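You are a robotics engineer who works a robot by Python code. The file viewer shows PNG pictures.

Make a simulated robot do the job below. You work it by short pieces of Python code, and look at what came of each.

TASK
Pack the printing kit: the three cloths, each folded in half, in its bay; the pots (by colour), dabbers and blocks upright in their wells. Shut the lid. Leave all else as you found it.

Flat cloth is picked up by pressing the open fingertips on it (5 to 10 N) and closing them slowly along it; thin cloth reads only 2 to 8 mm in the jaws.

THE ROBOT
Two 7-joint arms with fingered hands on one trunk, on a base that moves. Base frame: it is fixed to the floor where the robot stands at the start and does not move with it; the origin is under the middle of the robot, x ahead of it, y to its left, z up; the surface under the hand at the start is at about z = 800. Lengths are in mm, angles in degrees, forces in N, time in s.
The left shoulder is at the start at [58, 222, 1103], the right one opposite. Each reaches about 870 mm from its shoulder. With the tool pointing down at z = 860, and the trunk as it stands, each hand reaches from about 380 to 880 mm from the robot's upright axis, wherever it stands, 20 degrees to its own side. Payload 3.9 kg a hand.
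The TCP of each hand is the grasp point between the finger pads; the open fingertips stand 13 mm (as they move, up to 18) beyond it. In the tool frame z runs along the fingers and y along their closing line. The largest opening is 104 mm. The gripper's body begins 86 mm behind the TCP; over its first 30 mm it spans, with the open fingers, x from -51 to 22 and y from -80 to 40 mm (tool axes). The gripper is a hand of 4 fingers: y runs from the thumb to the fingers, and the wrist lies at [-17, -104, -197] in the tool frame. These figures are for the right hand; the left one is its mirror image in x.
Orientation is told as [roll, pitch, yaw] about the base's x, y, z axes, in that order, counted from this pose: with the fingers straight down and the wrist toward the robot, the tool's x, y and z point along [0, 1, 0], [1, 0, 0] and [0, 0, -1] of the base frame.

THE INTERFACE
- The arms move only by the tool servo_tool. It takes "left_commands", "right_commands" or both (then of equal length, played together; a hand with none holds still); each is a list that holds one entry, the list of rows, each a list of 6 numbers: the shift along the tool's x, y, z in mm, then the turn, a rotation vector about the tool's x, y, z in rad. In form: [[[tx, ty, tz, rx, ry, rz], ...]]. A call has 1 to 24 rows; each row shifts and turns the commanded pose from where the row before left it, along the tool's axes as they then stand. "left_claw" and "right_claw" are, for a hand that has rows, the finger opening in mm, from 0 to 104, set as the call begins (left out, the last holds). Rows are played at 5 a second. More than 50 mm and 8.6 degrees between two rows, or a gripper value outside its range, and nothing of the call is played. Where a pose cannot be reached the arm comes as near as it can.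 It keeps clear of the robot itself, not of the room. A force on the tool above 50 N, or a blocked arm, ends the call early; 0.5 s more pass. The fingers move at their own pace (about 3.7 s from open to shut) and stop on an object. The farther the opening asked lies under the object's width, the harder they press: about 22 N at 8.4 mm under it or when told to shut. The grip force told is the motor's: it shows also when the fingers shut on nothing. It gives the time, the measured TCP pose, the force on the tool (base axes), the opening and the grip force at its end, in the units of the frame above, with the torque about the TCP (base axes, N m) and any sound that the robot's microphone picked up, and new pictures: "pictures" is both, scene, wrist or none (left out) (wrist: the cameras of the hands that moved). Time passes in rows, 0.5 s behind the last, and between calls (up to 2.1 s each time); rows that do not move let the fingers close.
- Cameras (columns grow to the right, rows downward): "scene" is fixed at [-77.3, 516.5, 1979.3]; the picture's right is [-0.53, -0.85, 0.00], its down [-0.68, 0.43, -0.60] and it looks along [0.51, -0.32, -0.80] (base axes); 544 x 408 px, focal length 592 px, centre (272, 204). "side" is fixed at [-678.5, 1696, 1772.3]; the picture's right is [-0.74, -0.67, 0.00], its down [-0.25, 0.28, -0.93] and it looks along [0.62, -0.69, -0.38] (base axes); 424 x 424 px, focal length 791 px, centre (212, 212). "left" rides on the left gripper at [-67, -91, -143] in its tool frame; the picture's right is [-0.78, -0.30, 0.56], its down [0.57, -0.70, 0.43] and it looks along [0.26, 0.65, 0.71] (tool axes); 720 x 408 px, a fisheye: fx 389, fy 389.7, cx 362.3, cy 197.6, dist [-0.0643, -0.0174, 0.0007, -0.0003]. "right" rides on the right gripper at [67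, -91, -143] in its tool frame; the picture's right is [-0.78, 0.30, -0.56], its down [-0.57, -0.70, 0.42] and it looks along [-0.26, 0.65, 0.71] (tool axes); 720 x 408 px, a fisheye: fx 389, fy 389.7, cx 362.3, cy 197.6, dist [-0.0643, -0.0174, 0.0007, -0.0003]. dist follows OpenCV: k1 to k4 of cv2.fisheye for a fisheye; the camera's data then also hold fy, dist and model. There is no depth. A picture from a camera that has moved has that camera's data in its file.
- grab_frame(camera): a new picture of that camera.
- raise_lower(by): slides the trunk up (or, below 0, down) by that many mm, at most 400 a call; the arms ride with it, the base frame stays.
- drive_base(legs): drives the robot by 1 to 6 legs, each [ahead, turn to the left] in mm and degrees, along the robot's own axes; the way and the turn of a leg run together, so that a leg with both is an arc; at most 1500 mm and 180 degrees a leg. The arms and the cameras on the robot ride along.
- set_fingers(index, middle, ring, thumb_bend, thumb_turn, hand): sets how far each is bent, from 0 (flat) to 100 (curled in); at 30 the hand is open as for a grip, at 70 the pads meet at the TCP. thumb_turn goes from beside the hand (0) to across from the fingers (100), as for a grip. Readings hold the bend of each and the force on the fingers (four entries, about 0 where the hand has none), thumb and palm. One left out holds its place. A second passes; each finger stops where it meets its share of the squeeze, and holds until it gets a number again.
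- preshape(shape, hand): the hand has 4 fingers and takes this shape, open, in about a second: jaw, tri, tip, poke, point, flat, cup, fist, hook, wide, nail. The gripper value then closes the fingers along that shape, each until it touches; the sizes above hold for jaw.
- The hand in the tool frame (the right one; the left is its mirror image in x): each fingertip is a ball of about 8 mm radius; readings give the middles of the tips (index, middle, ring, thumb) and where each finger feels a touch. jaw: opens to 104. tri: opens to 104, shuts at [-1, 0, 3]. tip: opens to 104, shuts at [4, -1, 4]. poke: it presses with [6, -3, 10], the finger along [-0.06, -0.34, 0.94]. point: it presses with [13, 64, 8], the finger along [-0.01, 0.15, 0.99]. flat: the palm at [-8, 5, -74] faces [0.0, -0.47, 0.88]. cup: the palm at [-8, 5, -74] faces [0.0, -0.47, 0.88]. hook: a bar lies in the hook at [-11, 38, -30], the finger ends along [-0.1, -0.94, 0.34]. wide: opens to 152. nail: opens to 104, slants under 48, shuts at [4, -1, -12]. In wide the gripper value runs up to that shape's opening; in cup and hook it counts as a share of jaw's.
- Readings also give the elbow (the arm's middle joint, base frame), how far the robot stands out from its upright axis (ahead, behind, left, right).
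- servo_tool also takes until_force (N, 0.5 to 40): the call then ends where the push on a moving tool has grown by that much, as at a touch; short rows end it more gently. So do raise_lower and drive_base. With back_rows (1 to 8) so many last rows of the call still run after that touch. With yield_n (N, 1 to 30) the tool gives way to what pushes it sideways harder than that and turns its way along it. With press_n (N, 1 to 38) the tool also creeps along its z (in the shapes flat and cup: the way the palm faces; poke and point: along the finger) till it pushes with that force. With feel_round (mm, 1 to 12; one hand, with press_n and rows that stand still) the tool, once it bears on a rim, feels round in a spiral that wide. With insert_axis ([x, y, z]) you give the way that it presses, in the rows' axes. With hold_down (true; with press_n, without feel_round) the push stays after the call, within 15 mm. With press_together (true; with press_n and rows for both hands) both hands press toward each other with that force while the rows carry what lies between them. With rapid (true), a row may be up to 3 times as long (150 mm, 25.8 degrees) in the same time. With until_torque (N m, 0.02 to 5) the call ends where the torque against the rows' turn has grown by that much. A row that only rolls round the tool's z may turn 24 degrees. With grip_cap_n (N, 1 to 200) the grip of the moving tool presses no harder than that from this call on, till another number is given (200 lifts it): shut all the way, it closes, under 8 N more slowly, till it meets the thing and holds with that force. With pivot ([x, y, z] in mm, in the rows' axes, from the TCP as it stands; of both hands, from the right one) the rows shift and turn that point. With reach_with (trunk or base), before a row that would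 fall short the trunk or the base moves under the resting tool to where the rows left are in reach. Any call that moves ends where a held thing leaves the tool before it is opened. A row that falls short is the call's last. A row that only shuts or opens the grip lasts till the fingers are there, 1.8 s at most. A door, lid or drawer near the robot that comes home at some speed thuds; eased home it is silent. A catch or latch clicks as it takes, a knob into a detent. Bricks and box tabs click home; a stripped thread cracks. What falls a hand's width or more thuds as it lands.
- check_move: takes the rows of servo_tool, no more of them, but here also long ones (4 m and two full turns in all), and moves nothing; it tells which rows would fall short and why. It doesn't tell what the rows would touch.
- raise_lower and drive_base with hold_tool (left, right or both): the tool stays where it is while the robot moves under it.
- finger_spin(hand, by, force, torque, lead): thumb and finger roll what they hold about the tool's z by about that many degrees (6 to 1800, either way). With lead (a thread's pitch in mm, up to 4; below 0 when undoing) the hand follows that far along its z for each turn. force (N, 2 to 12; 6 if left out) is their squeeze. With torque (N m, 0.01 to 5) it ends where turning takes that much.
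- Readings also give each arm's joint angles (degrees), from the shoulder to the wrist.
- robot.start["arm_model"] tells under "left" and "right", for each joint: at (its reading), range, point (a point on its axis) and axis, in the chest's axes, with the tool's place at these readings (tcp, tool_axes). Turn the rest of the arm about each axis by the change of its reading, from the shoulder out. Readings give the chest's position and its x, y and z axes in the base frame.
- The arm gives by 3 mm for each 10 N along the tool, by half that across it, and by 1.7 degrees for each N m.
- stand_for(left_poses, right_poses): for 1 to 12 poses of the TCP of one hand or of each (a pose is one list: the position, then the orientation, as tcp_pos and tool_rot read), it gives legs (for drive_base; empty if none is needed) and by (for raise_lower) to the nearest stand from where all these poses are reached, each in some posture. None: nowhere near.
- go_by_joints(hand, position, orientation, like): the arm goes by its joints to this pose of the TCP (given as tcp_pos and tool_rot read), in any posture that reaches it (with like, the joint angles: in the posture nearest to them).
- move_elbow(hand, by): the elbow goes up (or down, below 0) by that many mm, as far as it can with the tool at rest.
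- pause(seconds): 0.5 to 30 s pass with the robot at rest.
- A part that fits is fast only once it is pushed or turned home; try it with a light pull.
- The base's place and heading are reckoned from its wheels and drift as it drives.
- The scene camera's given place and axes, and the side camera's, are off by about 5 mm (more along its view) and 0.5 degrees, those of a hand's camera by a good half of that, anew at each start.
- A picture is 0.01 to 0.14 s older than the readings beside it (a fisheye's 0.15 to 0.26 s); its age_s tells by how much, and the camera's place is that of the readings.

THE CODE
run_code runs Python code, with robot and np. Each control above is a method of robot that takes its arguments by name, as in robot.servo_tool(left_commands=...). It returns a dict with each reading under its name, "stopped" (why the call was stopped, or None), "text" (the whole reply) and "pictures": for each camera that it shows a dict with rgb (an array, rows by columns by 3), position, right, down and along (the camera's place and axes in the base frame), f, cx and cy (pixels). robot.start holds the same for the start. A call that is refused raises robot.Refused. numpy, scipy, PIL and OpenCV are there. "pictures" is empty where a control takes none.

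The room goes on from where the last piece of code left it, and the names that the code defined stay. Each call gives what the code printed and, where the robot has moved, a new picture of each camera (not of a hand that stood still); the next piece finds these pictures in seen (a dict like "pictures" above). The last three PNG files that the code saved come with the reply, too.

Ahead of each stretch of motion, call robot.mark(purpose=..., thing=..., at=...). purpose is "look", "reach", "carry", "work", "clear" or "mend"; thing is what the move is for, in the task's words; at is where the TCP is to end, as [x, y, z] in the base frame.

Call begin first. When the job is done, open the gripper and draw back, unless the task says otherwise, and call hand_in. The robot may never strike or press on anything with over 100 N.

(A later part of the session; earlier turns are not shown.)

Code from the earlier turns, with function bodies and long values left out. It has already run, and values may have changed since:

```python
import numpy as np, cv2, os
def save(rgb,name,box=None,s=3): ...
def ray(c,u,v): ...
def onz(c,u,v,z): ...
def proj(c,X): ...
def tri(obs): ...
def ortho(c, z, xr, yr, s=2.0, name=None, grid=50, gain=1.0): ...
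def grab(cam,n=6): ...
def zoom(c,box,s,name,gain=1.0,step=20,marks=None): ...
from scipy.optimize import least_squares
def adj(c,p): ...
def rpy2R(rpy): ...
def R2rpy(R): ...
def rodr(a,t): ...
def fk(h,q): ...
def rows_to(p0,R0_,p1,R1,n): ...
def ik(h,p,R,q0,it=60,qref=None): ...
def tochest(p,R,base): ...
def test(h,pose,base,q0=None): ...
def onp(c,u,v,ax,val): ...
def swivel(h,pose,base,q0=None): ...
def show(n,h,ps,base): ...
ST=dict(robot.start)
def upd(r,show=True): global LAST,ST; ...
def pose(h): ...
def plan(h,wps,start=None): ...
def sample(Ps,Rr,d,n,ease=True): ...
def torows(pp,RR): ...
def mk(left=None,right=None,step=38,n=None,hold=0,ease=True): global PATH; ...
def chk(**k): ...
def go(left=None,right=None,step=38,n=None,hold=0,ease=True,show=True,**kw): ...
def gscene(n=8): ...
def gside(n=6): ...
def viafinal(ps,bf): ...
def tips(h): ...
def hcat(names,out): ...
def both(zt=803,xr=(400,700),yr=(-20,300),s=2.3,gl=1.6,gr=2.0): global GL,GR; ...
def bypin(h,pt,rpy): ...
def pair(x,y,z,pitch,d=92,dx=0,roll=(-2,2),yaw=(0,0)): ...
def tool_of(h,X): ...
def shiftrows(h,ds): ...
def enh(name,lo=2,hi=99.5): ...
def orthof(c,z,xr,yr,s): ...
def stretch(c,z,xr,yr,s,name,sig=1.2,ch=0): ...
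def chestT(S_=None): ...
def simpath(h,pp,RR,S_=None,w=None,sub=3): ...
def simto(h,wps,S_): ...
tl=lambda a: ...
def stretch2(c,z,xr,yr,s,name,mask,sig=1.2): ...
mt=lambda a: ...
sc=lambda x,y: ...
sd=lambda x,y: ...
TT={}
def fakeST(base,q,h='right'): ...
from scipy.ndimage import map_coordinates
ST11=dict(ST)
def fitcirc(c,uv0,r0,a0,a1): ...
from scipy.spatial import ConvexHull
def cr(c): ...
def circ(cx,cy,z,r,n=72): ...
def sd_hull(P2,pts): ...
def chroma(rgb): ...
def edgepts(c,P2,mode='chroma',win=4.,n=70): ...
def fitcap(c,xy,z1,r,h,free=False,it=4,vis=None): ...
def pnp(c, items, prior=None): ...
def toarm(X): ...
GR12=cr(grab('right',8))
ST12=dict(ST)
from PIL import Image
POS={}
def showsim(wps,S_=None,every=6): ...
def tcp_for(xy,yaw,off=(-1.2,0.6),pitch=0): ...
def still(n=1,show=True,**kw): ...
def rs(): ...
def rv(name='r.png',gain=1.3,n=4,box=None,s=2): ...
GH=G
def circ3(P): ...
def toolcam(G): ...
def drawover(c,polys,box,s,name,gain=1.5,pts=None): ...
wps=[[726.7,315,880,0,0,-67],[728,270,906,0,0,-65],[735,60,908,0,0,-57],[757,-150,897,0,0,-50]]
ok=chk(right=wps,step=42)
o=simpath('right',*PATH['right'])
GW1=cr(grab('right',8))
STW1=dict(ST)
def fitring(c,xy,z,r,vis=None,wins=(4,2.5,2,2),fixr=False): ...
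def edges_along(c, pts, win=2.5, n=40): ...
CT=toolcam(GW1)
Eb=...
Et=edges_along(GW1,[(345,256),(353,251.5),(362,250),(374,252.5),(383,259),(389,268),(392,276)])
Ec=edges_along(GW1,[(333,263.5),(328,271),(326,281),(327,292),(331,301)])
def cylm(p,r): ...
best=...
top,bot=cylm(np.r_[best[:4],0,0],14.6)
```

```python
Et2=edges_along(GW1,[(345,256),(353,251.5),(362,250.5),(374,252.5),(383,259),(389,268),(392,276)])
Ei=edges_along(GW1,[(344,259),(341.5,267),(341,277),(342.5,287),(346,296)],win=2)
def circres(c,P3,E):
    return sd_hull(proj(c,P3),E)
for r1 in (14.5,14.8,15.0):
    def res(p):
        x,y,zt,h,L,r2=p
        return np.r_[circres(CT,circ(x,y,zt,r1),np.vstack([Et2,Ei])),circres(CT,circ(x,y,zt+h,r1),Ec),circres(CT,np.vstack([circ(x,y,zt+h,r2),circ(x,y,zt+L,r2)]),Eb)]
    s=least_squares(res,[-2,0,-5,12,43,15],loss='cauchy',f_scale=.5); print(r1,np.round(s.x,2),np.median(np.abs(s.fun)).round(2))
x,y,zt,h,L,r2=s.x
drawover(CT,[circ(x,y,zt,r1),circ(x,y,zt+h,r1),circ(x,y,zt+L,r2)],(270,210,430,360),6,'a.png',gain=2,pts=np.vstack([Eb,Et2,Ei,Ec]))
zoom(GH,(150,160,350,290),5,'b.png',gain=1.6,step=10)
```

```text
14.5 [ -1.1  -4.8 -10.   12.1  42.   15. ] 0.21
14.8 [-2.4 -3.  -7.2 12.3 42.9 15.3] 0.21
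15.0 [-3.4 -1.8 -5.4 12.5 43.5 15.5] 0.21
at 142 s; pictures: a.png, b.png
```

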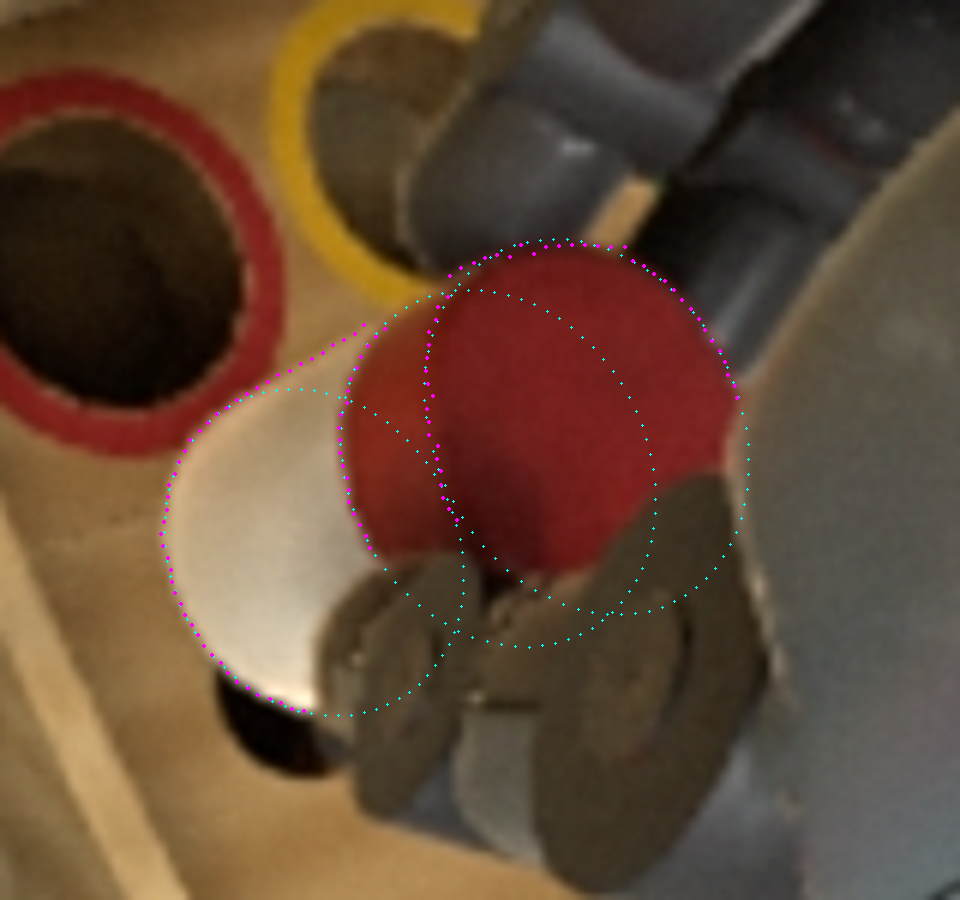

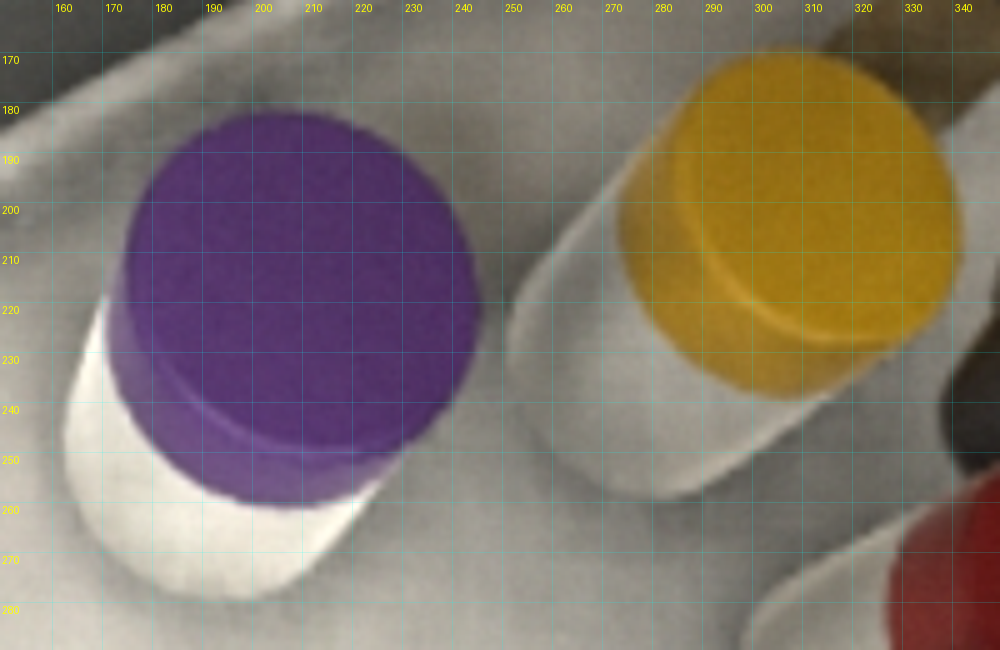

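```python
OFF=(-3.2,-1.9); yaw=-50
t=tcp_for((790.8,-162.3),yaw,OFF); print(t)
wps=[[*t,876,0,0,yaw]]
if chk(right=wps,step=15):
    go(right=wps,step=15,show=False); rs()
GW2=cr(grab('right',8)); STW2=dict(ST)
Image.fromarray(np.clip(GW2['rgb']*1.6,0,255).astype(np.uint8)).resize((1440,816),Image.LANCZOS).save('r.png')
CT=toolcam(GW2)
p,R=pose('right')
W=lambda P:(R@np.asarray(P).T).T+p
drawover(GW2,[circ(791.1,-163.2,824,22),circ(790.4,-160.8,828,21.6),W(circ(-3.4,-1.8,38.1,15.5))],(240,230,410,380),6,'a.png',gain=2.2)
```

```text
[ 794.5 -161.7]
check: ['every row is in reach']
t 143.4 tcp [794.8, -161.3, 877.4] [0.2, 0.0, -50.0] F [-0.2, -0.2, -0.5] T [0.02, -0.05, 0.02] w 21.9 gf 8.3 
  ff [2.9, 4.7, 0.0, 0.1, 7.2, 0.1] tips [[8.3, 17.3, 4.1], [-10.3, 18.1, 3.6], [-29.4, -4.9, -62.8], [-0.7, -21.4, 3.6]] 
  touch [[3.9, 12.1, 4.4], [-7.9, 13.0, 4.0], None, [-2.2, -15.2, 3.4]] q [79.8, 97.5, -94.4, 80.9, -108.3, 61.2, -105.2] elb [400.0, -174.0, 1182.8] stopped None
at 143 s; pictures: scene, right, side, r.png, a.png
```

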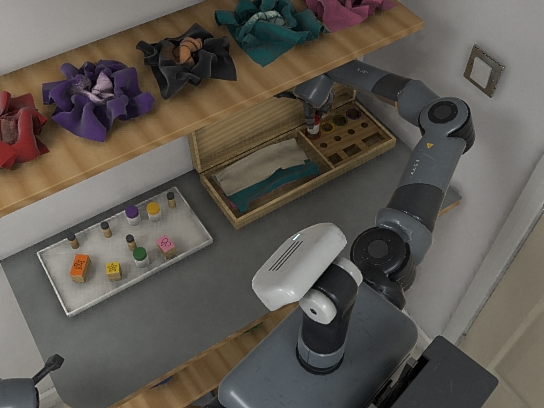

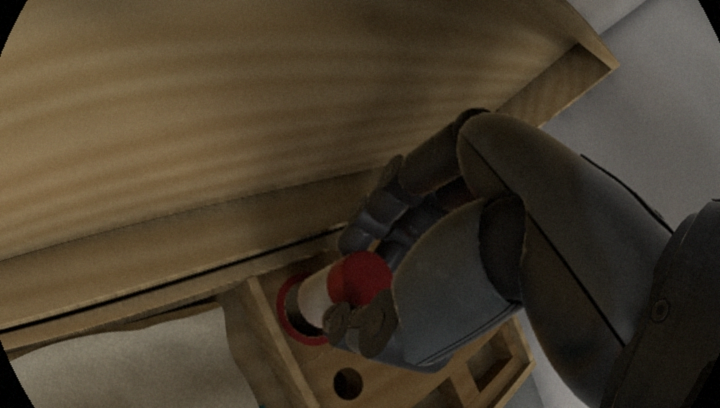

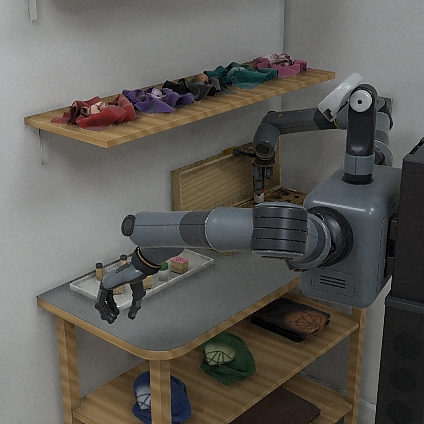

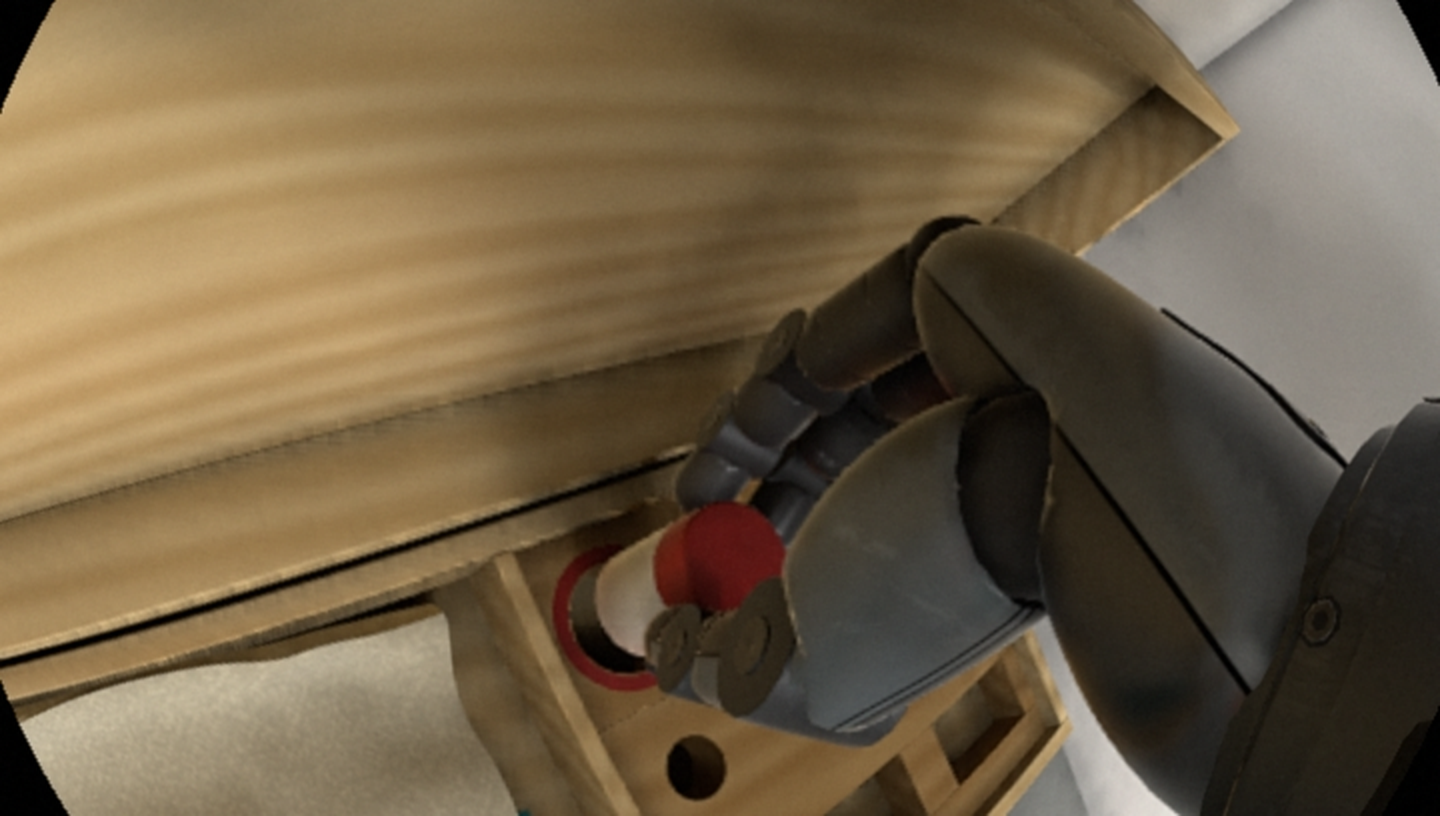

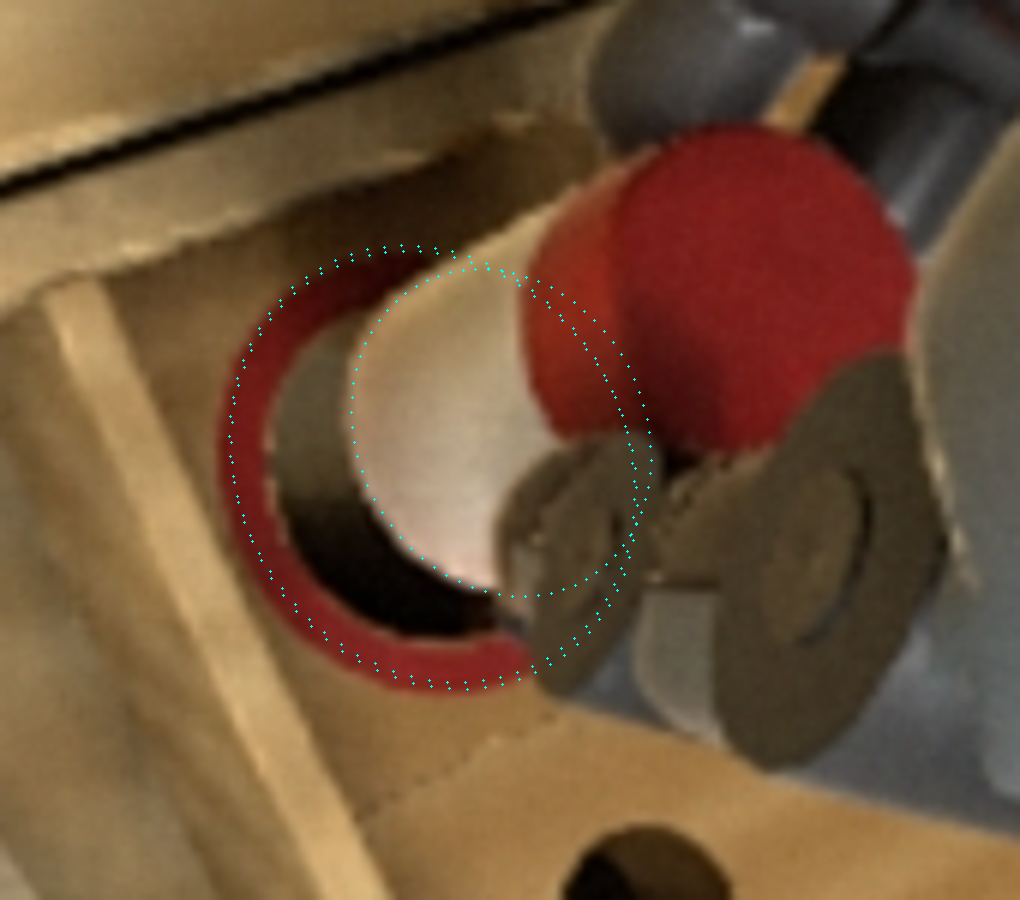

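```python
Eo=edges_along(GW2,[(308,272.5),(298,273.5),(288,280),(280,291),(276,305),(278,320),(285,333),(297,342),(312,345.5),(325,343)],win=2)
Eh=edges_along(GW2,[(298,282),(290,287),(285,296),(284,306),(287,318),(294,329),(305,335.5),(318,336)],win=1.5)
for z in (820,824,828,832):
    s=least_squares(lambda p:np.r_[circres(GW2,circ(p[0],p[1],z,p[2]),Eo),circres(GW2,circ(p[0],p[1],z,p[3]),Eh)],[791,-162,22,16.4],loss='cauchy',f_scale=.5)
    x0=onz(GW1,287,253.5,z)[:2]; a=fitring(GW1,x0,z,21.8)[0]
    s2=least_squares(lambda p:circres(GW2,circ(p[0],p[1],z,a[2]),Eo),[791,-162],loss='cauchy',f_scale=.5)
    print(z,np.round(s.x,2),np.median(np.abs(s.fun)).round(2),'view1',np.round(a,2),'fixed r',np.round(s2.x,2))
    print('   dab', np.round(fitring(GW2,onz(GW2,348,383.5,z)[:2],z,10,wins=(3,2,2))[0],2))
print(W([[-3.4,-1.8,38.1]]))
# same features in scene camera
S=gscene(6)
ortho(S,828,(620,860),(-360,-100),4,'o.png',grid=20,gain=1.8)
ortho(GW2,826,(620,860),(-360,-100),4,'o2.png',grid=20,gain=2.2)
```

```text
820 [ 790.6 -163.7   22.4   17.2] 0.42 view1 [ 791.9 -165.5   22.4] fixed r [ 790.4 -163.7]
   dab [ 739.5 -165.    10.4]
824 [ 790.5 -161.4   21.9   16.9] 0.42 view1 [ 791.1 -163.2   22. ] fixed r [ 790.3 -161.5]
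   dab [ 740.4 -162.7   10.2]
828 [ 790.4 -159.1   21.5   16.6] 0.42 view1 [ 790.4 -160.8   21.6] fixed r [ 790.2 -159.2]
   dab [ 741.4 -160.4    9.9]
832 [ 790.4 -156.8   21.    16.2] 0.42 view1 [ 789.6 -158.5   21.2] fixed r [ 790.1 -157. ]
   dab [ 742.3 -158.1    9.8]
[[ 791.1 -162.   839.3]]
at 143 s; pictures: o.png, o2.png
```

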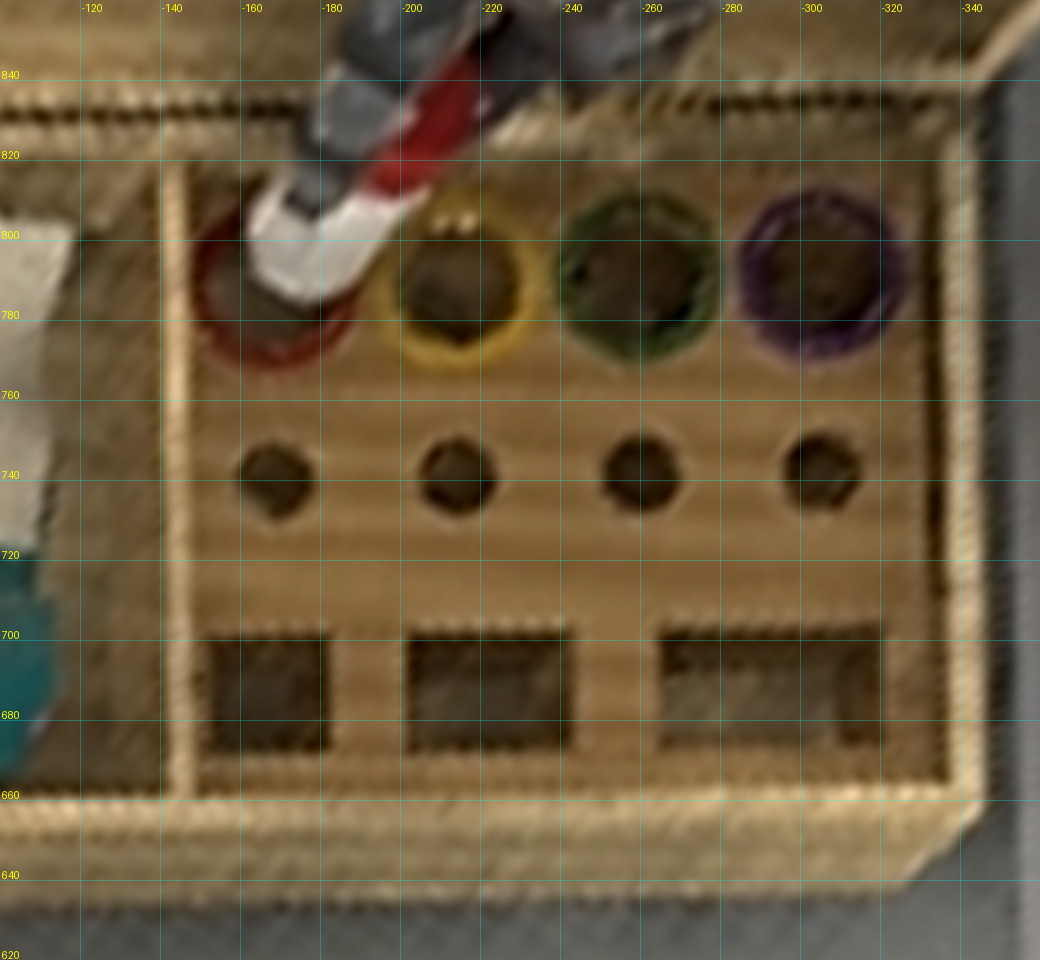

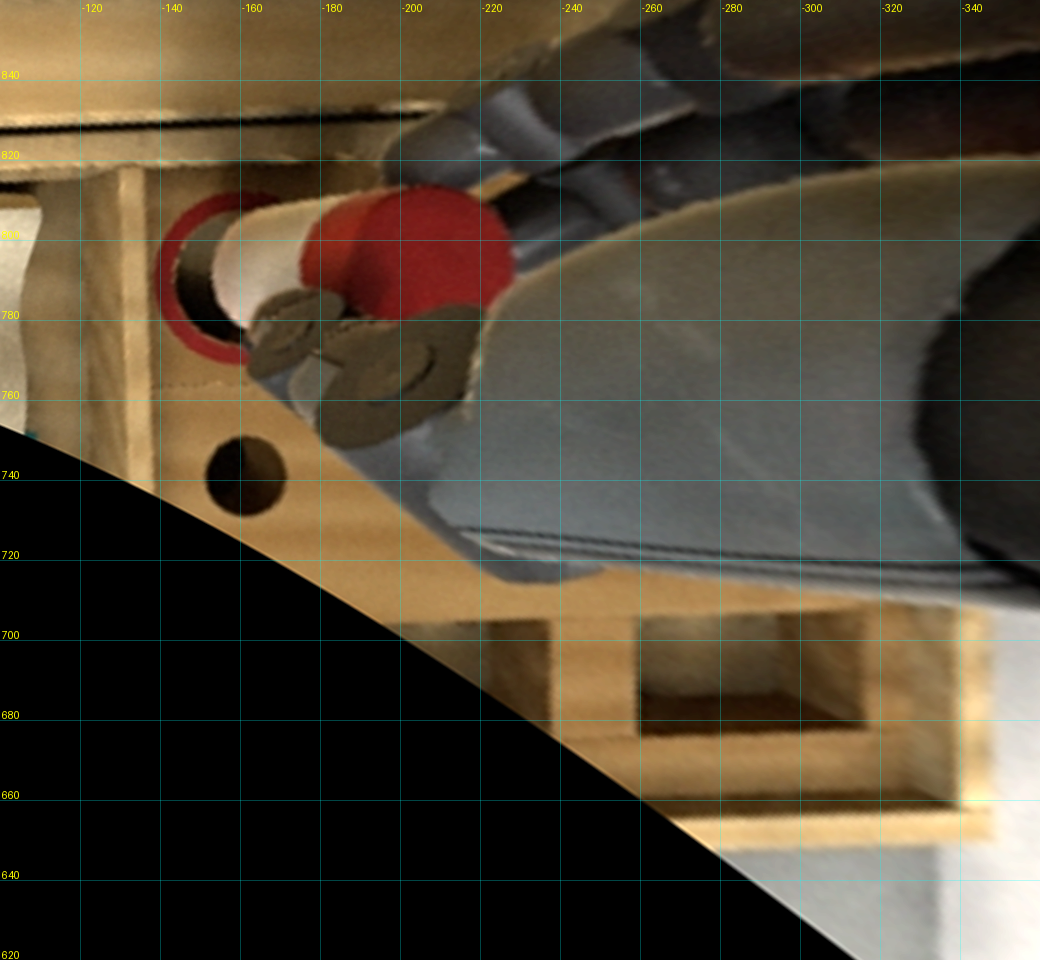

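```python
def down(dxy,dz,f=4,first=5,step=4,**kw):
    d=[[dxy[0],dxy[1],-first]]; rem=dz-first
    while rem>0: s_=min(step,rem); d.append([0,0,-s_]); rem-=s_
    return upd(robot.servo_tool(right_commands=[shiftrows('right',d)],until_force=f,**kw),False)
down((-0.8,2.8),35); rs()
G=rv(gain=2,box=(200,180,480,408),s=4)
```

```text
t 145.8 tcp [793.8, -158.3, 847.8] [0.3, 0.0, -50.0] F [-0.4, -0.3, 1.1] T [0.02, -0.02, 0.01] w 20.8 gf 11.1 
  ff [3.9, 6.3, 0.1, 0.1, 9.5, 0.0] tips [[8.3, 17.3, 4.1], [-10.3, 18.1, 3.6], [-29.4, -4.9, -62.8], [0.1, -20.9, 3.0]] 
  touch [[4.9, 12.5, 4.2], [-9.3, 13.0, 4.8], None, [-0.9, -15.4, 2.9]] q [77.0, 95.6, -95.1, 80.6, -109.7, 58.4, -102.1] elb [408.1, -171.1, 1176.0] stopped stopped in row 9 (right hand): the force on the tool changed by as much as was asked; the commanded pose now lies on the row's line, as far along as the tool got
  >> stopped in row 9 (right hand): the force on the tool changed by as much as was asked; the commanded pose now lies on the row's line, as far along as the tool got
at 146 s; pictures: scene, right, side, r.png
```

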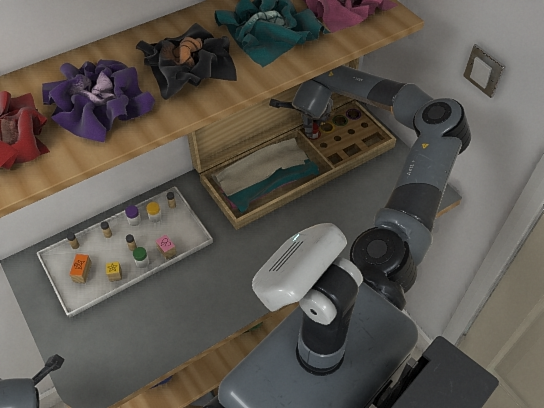

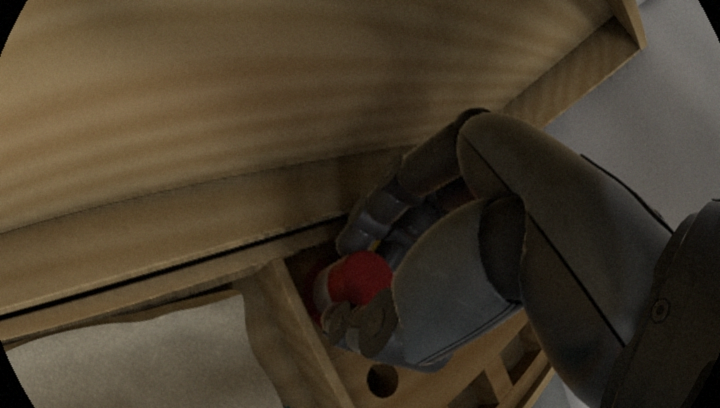

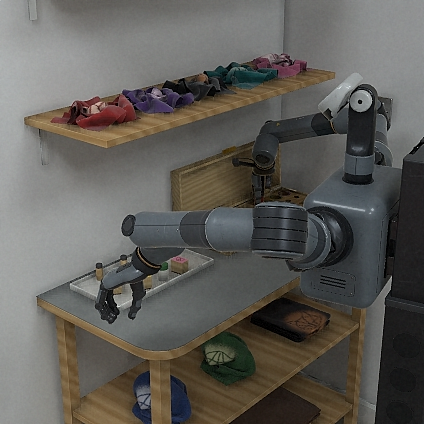

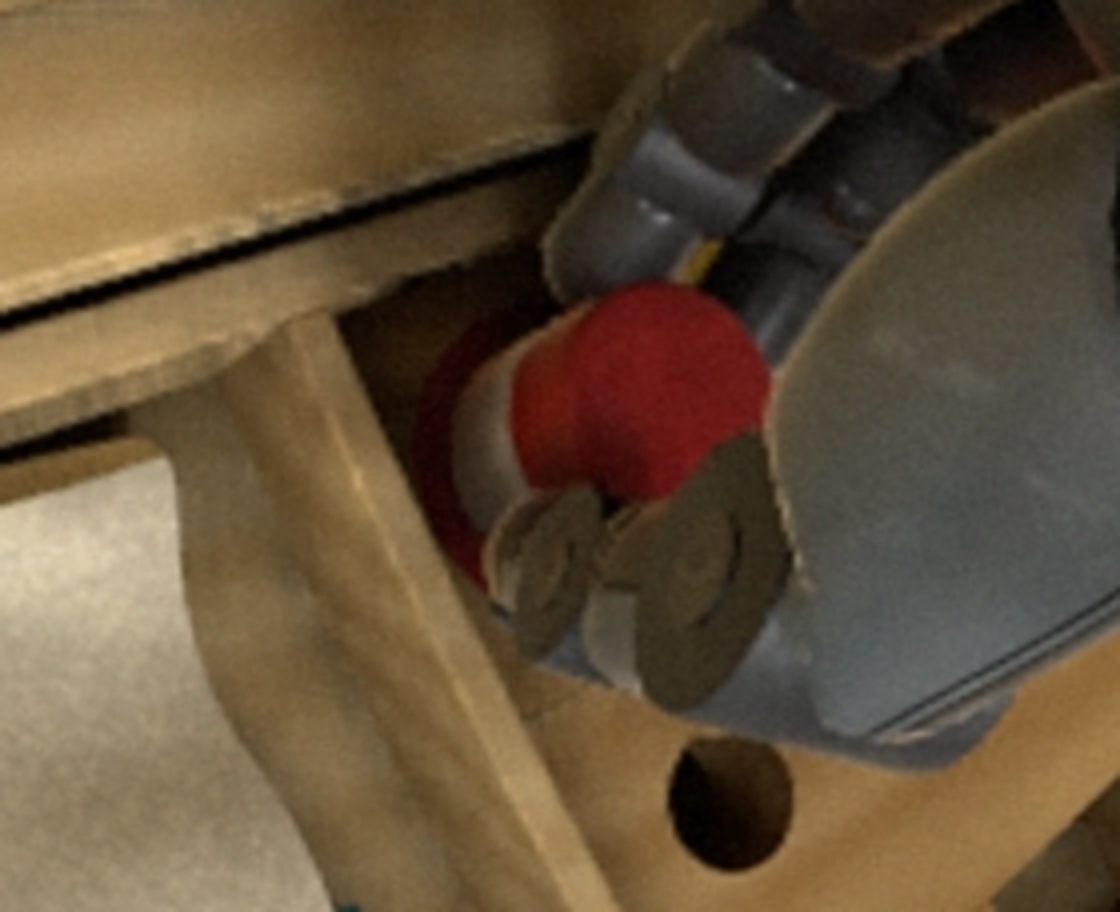

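```python
def release(w,up=32,thing='',dxy=(0,0)):
    p,R=pose('right')
    robot.mark(purpose='clear',thing=thing,at=[p[0]+dxy[0],p[1]+dxy[1],p[2]+up])
    rows=[[0.]*6]+shiftrows('right',[[0,0,up*.2],[0,0,up*.35],[dxy[0]*.5,dxy[1]*.5,up*.3],[dxy[0]*.5,dxy[1]*.5,up*.15]])
    return upd(robot.servo_tool(right_commands=[rows],right_claw=w),False)
release(31,34,'red pot'); rs()
GW3=cr(grab('right',6)); STW3=dict(ST)
Image.fromarray(np.clip(GW3['rgb']*2,0,255).astype(np.uint8)).crop((200,150,560,408)).resize((1080,774),Image.LANCZOS).save('a.png')
p,e,E=fitcap(GW3,(790.3,-159.1),853.2,15,12.5,free=False); print('red in well',np.round(p,1),e)
yaw=-36
t=tcp_for((770.2,312.5),yaw,(-2,0))
wps=[[770,-110,897,0,0,-48],[755,100,900,0,0,-42],[765,270,890,0,0,-37],[*t,876,0,0,yaw]]
ok=chk(right=wps,step=42)
o=simpath('right',*PATH['right'])
for q,ep,er,pts,wend in o[::9]+o[-1:]: print(np.round(q),round(ep,1),'elb',np.round(pts[3]),'fe',np.round(wend))
if ok and abs(p[0]-790.3)<4 and abs(p[1]+159)<4:
    robot.mark(purpose='reach',thing='yellow pot',at=[*t,846])
    go(right=wps,step=42,show=False,right_claw=44); rs()
    G=rv()
    for k in ('yellow','purple'):
        p,e,E=fitcap(G,POS[k],852,15,12.5,free=True); print(k,np.round(p,1),round(e,2))
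```

```text
t 148.0 tcp [794.0, -158.5, 880.7] [0.3, 0.0, -50.0] F [-0.3, 0.0, -0.4] T [-0.01, -0.07, 0.01] w 30.1 gf 0.0 
  ff [0.1, 0.1, 0.0, 0.0, 0.0, 0.1] tips [[9.3, 22.9, 3.3], [-10.8, 22.8, 3.8], [-30.0, -7.0, -53.8], [0.3, -24.4, 2.9]] 
  touch None q [79.2, 97.8, -93.0, 81.5, -108.6, 62.0, -105.1] elb [399.0, -175.0, 1183.0] stopped None
red in well [ 790.8 -160.4   15.    12.5] 0.5074531981807993
check: ['every row is in reach']
[  80.   99.  -93.   85. -110.   64. -104.] 0.0 elb [ 394. -177. 1187.] fe [ 725. -124. 1119.]
[  91.   58.  -87.   88. -114.   89.  -77.] 0.0 elb [ 527.  -23. 1173.] fe [ 715.  260. 1127.]
[  91.   42.  -86.   74. -115.   89.  -77.] 0.1 elb [ 546.   56. 1154.] fe [ 724.  345. 1109.]
t 151.0 tcp [771.5, 315.1, 876.0] [-0.1, 0.0, -36.2] F [0.2, -0.4, -0.3] T [0.05, -0.01, 0.02] w 41.7 gf 0.2 
  ff [0.0, 0.0, 0.0, 0.1, 0.0, 0.0] tips [[9.5, 29.8, 4.3], [-10.4, 29.4, 3.7], [-30.0, -7.0, -53.8], [0.3, -30.1, 3.6]] 
  touch None q [91.2, 41.8, -86.4, 73.6, -115.2, 88.7, -77.3] elb [545.9, 56.9, 1154.9] stopped None
yellow [770.8 314.8  14.9  15.1] 0.73
purple [790.6 360.2  16.7  25.7] 0.65
at 151 s; pictures: scene, right, side, a.png, r.png
```

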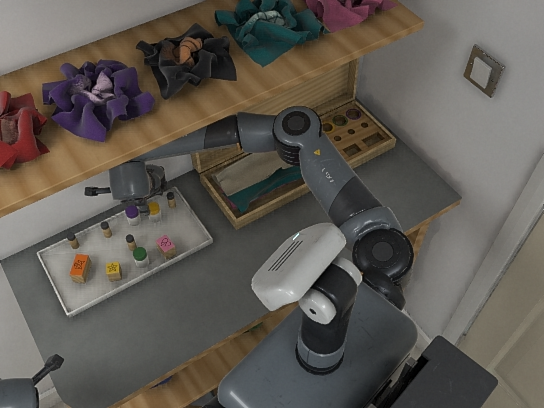

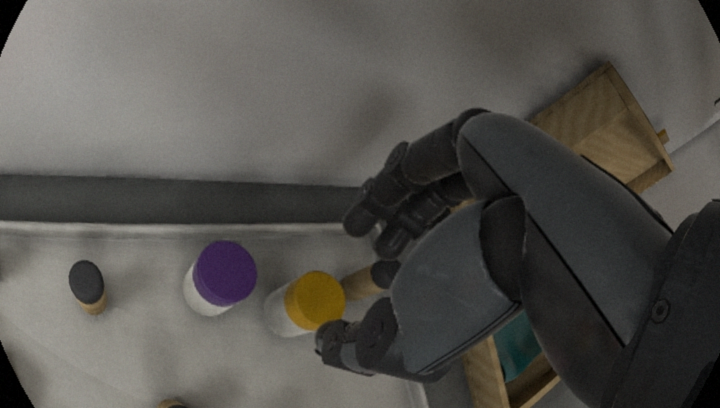

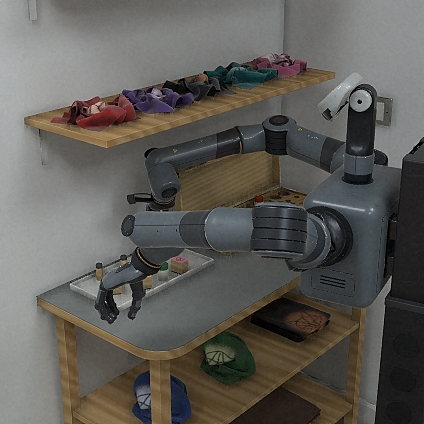

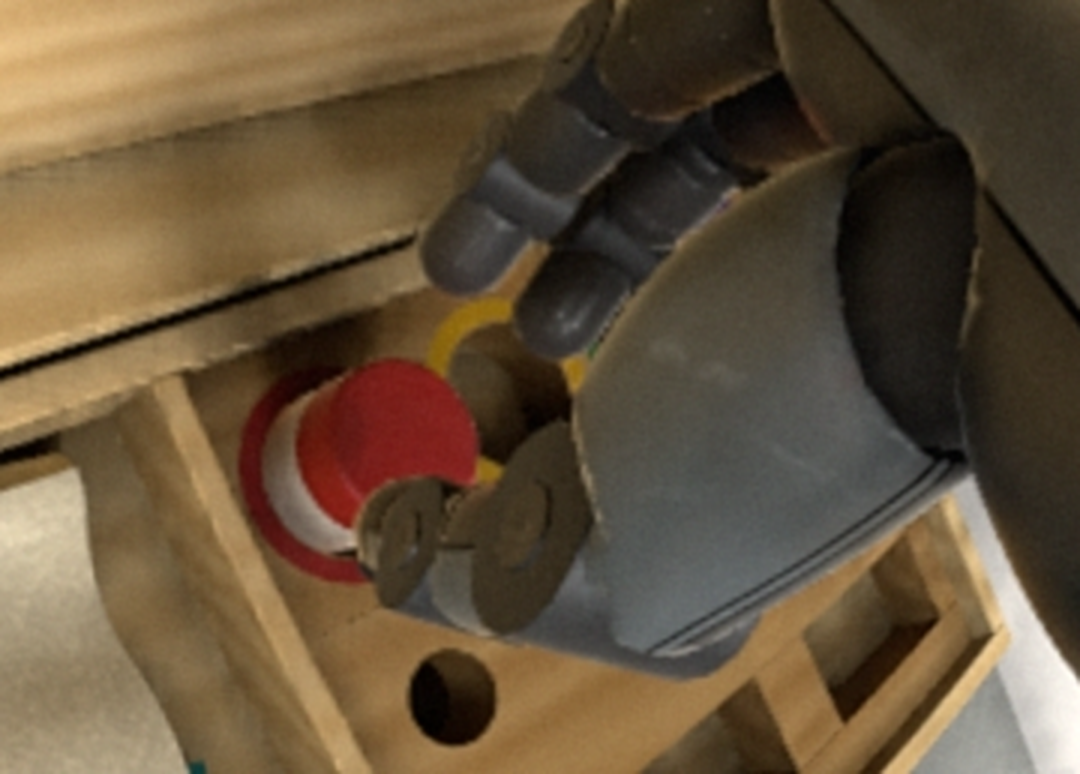

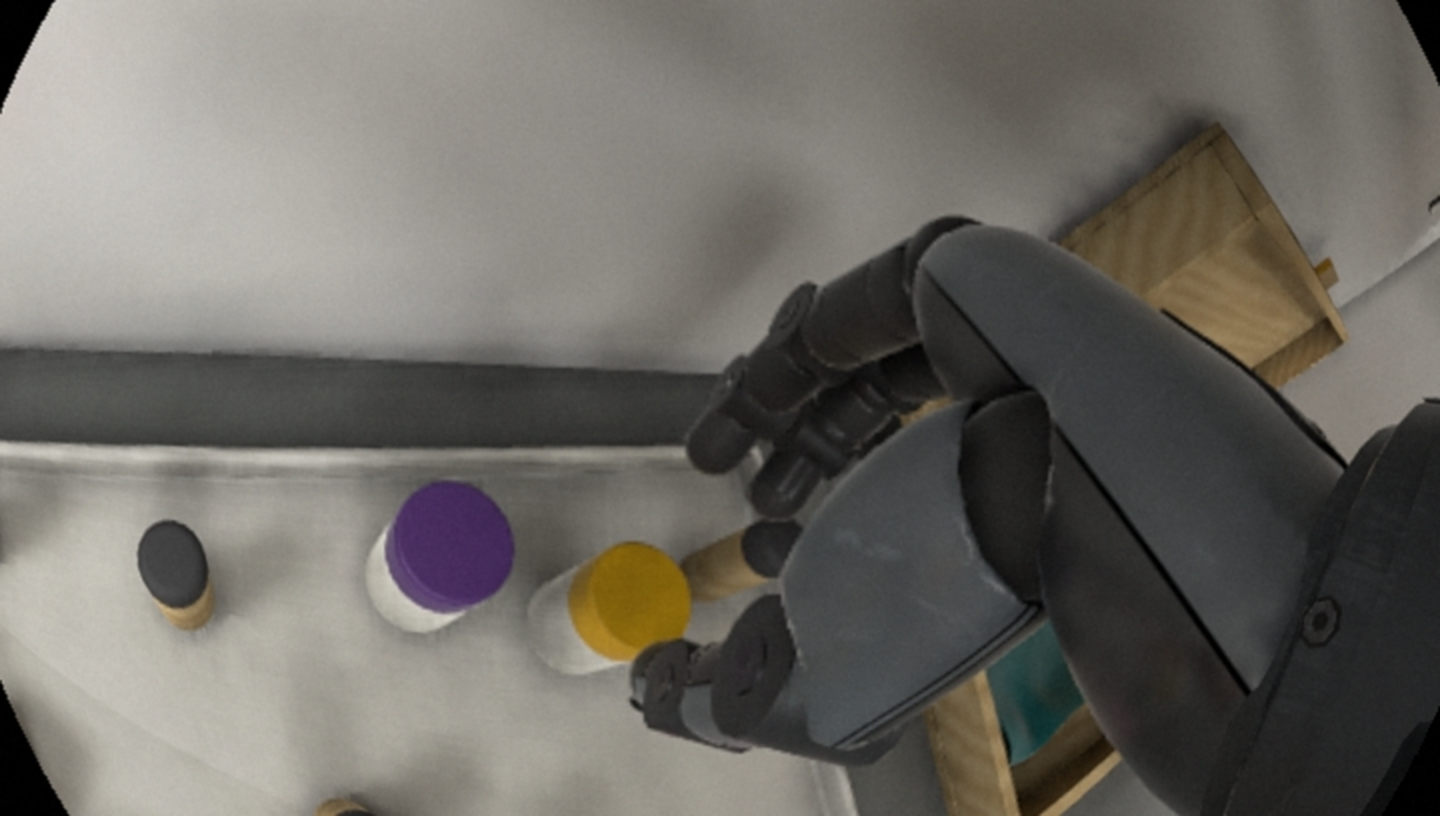

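```python
def fitcap2(c,xy,z1,r,h,rng=8,free=False,vis=None):
    # coarse search on edge strength, then refine
    g=cv2.GaussianBlur(np.asarray(c['rgb'],np.float32),(0,0),1.0)
    gx=cv2.Sobel(g,cv2.CV_32F,1,0); gy=cv2.Sobel(g,cv2.CV_32F,0,1)
    best=None
    for dx in np.arange(-rng,rng+.1,1):
        for dy in np.arange(-rng,rng+.1,1):
            x,y=xy[0]+dx,xy[1]+dy
            P2=proj(c,np.vstack([circ(x,y,z1,r),circ(x,y,z1-h,r)])); V=P2[ConvexHull(P2).vertices]
            T=np.roll(V,-1,0)-np.roll(V,1,0); T/=np.linalg.norm(T,axis=1)[:,None]; 
            u=np.clip(np.round(V[:,0]).astype(int),0,719); v=np.clip(np.round(V[:,1]).astype(int),0,407)
            e=np.linalg.norm(gx[v,u]*T[:,1:2]-gy[v,u]*T[:,0:1],axis=1); sc=np.mean(np.minimum(e,80))
            if best is None or sc>best[0]: best=(sc,x,y)
    p_=np.array([best[1],best[2],r,h],float)
    mod=lambda p:proj(c,np.vstack([circ(p[0],p[1],z1,p[2]),circ(p[0],p[1],z1-p[3],p[2])]))
    for k_ in range(3):
        E,W_=edgepts(c,mod(p_),win=2.5)
        if vis is not None: E=E[vis(E)]
        if free: s=least_squares(lambda p:sd_hull(mod(p),E),p_,loss='cauchy',f_scale=.5); p_=s.x
        else: s=least_squares(lambda p:sd_hull(mod(np.r_[p,r,h]),E),p_[:2],loss='cauchy',f_scale=.5); p_[:2]=s.x
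    return p_,float(np.median(np.abs(s.fun))),E
for z in (850,852,854):
  for k in ('yellow','purple','d3'):
    r,h=(15,12.5) if k[0]!='d' else (9,9.5)
    p,e,E=fitcap2(G,POS[k],z,r,h,free=True); print(z,k,np.round(p,1),round(e,2))
p,e,E=fitcap2(G,POS['yellow'],852,15,12.5)
drawover(G,[circ(p[0],p[1],852,15),circ(p[0],p[1],839.5,15)],(180,220,400,360),5,'a.png',pts=E)
```

```text
850 yellow [767.9 321.9  14.6  13.7] 0.23
850 purple [784.1 369.1  14.9  13.2] 0.19
850 d3 [778.4 439.6   8.9   8.4] 0.09
852 yellow [767.1 323.1  14.8  12.1] 0.14
852 purple [783.6 369.7  14.7  13.4] 0.14
852 d3 [777.9 439.3   8.8   8.3] 0.09
854 yellow [770.4 316.1  14.7  15.1] 0.71
854 purple [783.5 369.6  14.6   5. ] 0.31
854 d3 [777.4 439.1   8.7   8.2] 0.09
at 151 s; pictures: a.png
```

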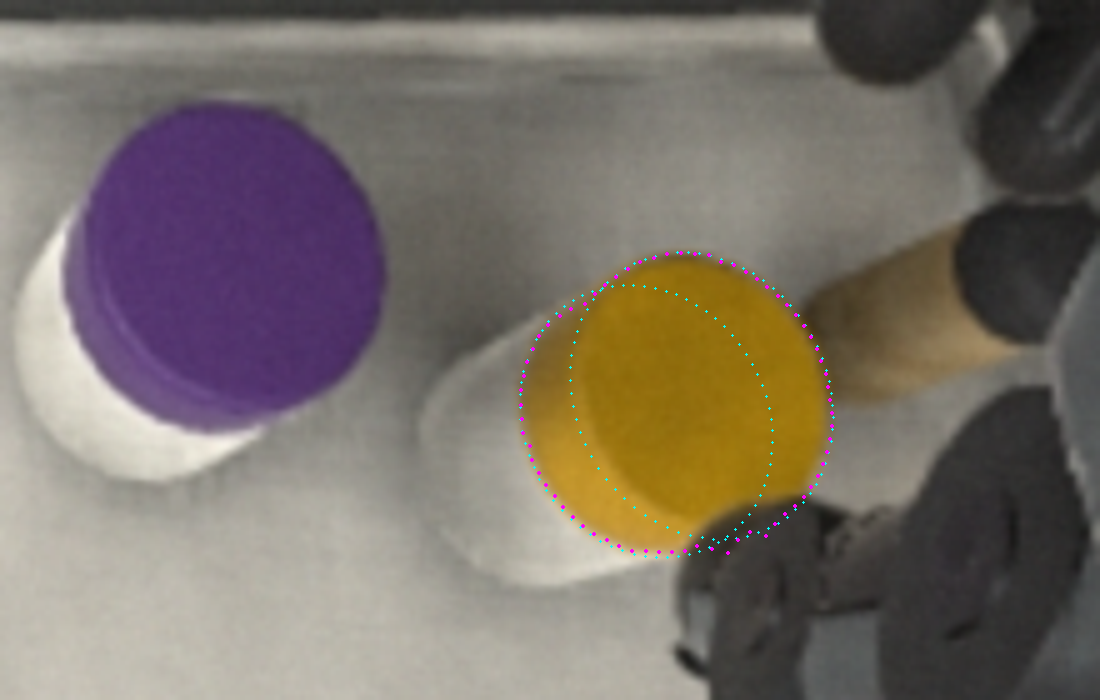

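```python
S=gscene(6)
zoom(S,(30,170,220,330),5.5,'a.png',gain=1.3,step=0,marks=[TT[k] for k in TT])
print(ST['robot x, y, heading'],STW1['robot x, y, heading'],ST12['robot x, y, heading'])
for S_ in (ST11,ST12,STW1,STW2,ST): print({k:v for k,v in S_.items() if 'chest' in k or 'trunk' in k})
print(G['position'],G['along'],G.get('age_s'))
r=robot.grab_frame(camera='right'); print(r.keys()); 
ortho(G,820,(620,880),(180,480),3,'o.png',grid=20,gain=1.5)
ortho(GR12,820,(620,880),(180,480),3,'o2.png',grid=20,gain=1.5)
```

```text
[116.0, 257.1, 14.7] [116.0, 257.1, 14.6] [116.0, 257.1, 14.6]
{'trunk travel left (down, up)': [-553.0, 387.0], 'chest position': [115.1, 258.2, 1100.3], 'chest axes': [[0.9675, 0.2528, 0.0001], [-0.2528, 0.9675, 0.0003], [0.0, -0.0003, 1.0]]}
{'trunk travel left (down, up)': [-553.0, 387.0], 'chest position': [115.1, 258.9, 1097.7], 'chest axes': [[0.9675, 0.2529, -0.0001], [-0.2529, 0.9675, -0.0003], [0.0, 0.0003, 1.0]]}
{'trunk travel left (down, up)': [-553.0, 387.0], 'chest position': [115.2, 258.5, 1099.8], 'chest axes': [[0.9675, 0.2528, -0.0002], [-0.2528, 0.9675, 0.0001], [0.0002, -0.0001, 1.0]]}
{'trunk travel left (down, up)': [-553.0, 387.0], 'chest position': [115.1, 258.6, 1099.8], 'chest axes': [[0.9675, 0.2529, -0.0001], [-0.2529, 0.9675, 0.0], [0.0001, 0.0, 1.0]]}
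{'trunk travel left (down, up)': [-553.0, 387.0], 'chest position': [115.2, 258.9, 1100.1], 'chest axes': [[0.9675, 0.2529, -0.0003], [-0.2529, 0.9675, -0.0003], [0.0002, 0.0003, 1.0]]}
[ 737.5  422.4 1018.5] [ 0.4 -0.6 -0.7] 0.249
dict_keys(['stopped', 'text', 'taken', 'pictures'])
at 151 s; pictures: a.png, o.png, o2.png
```

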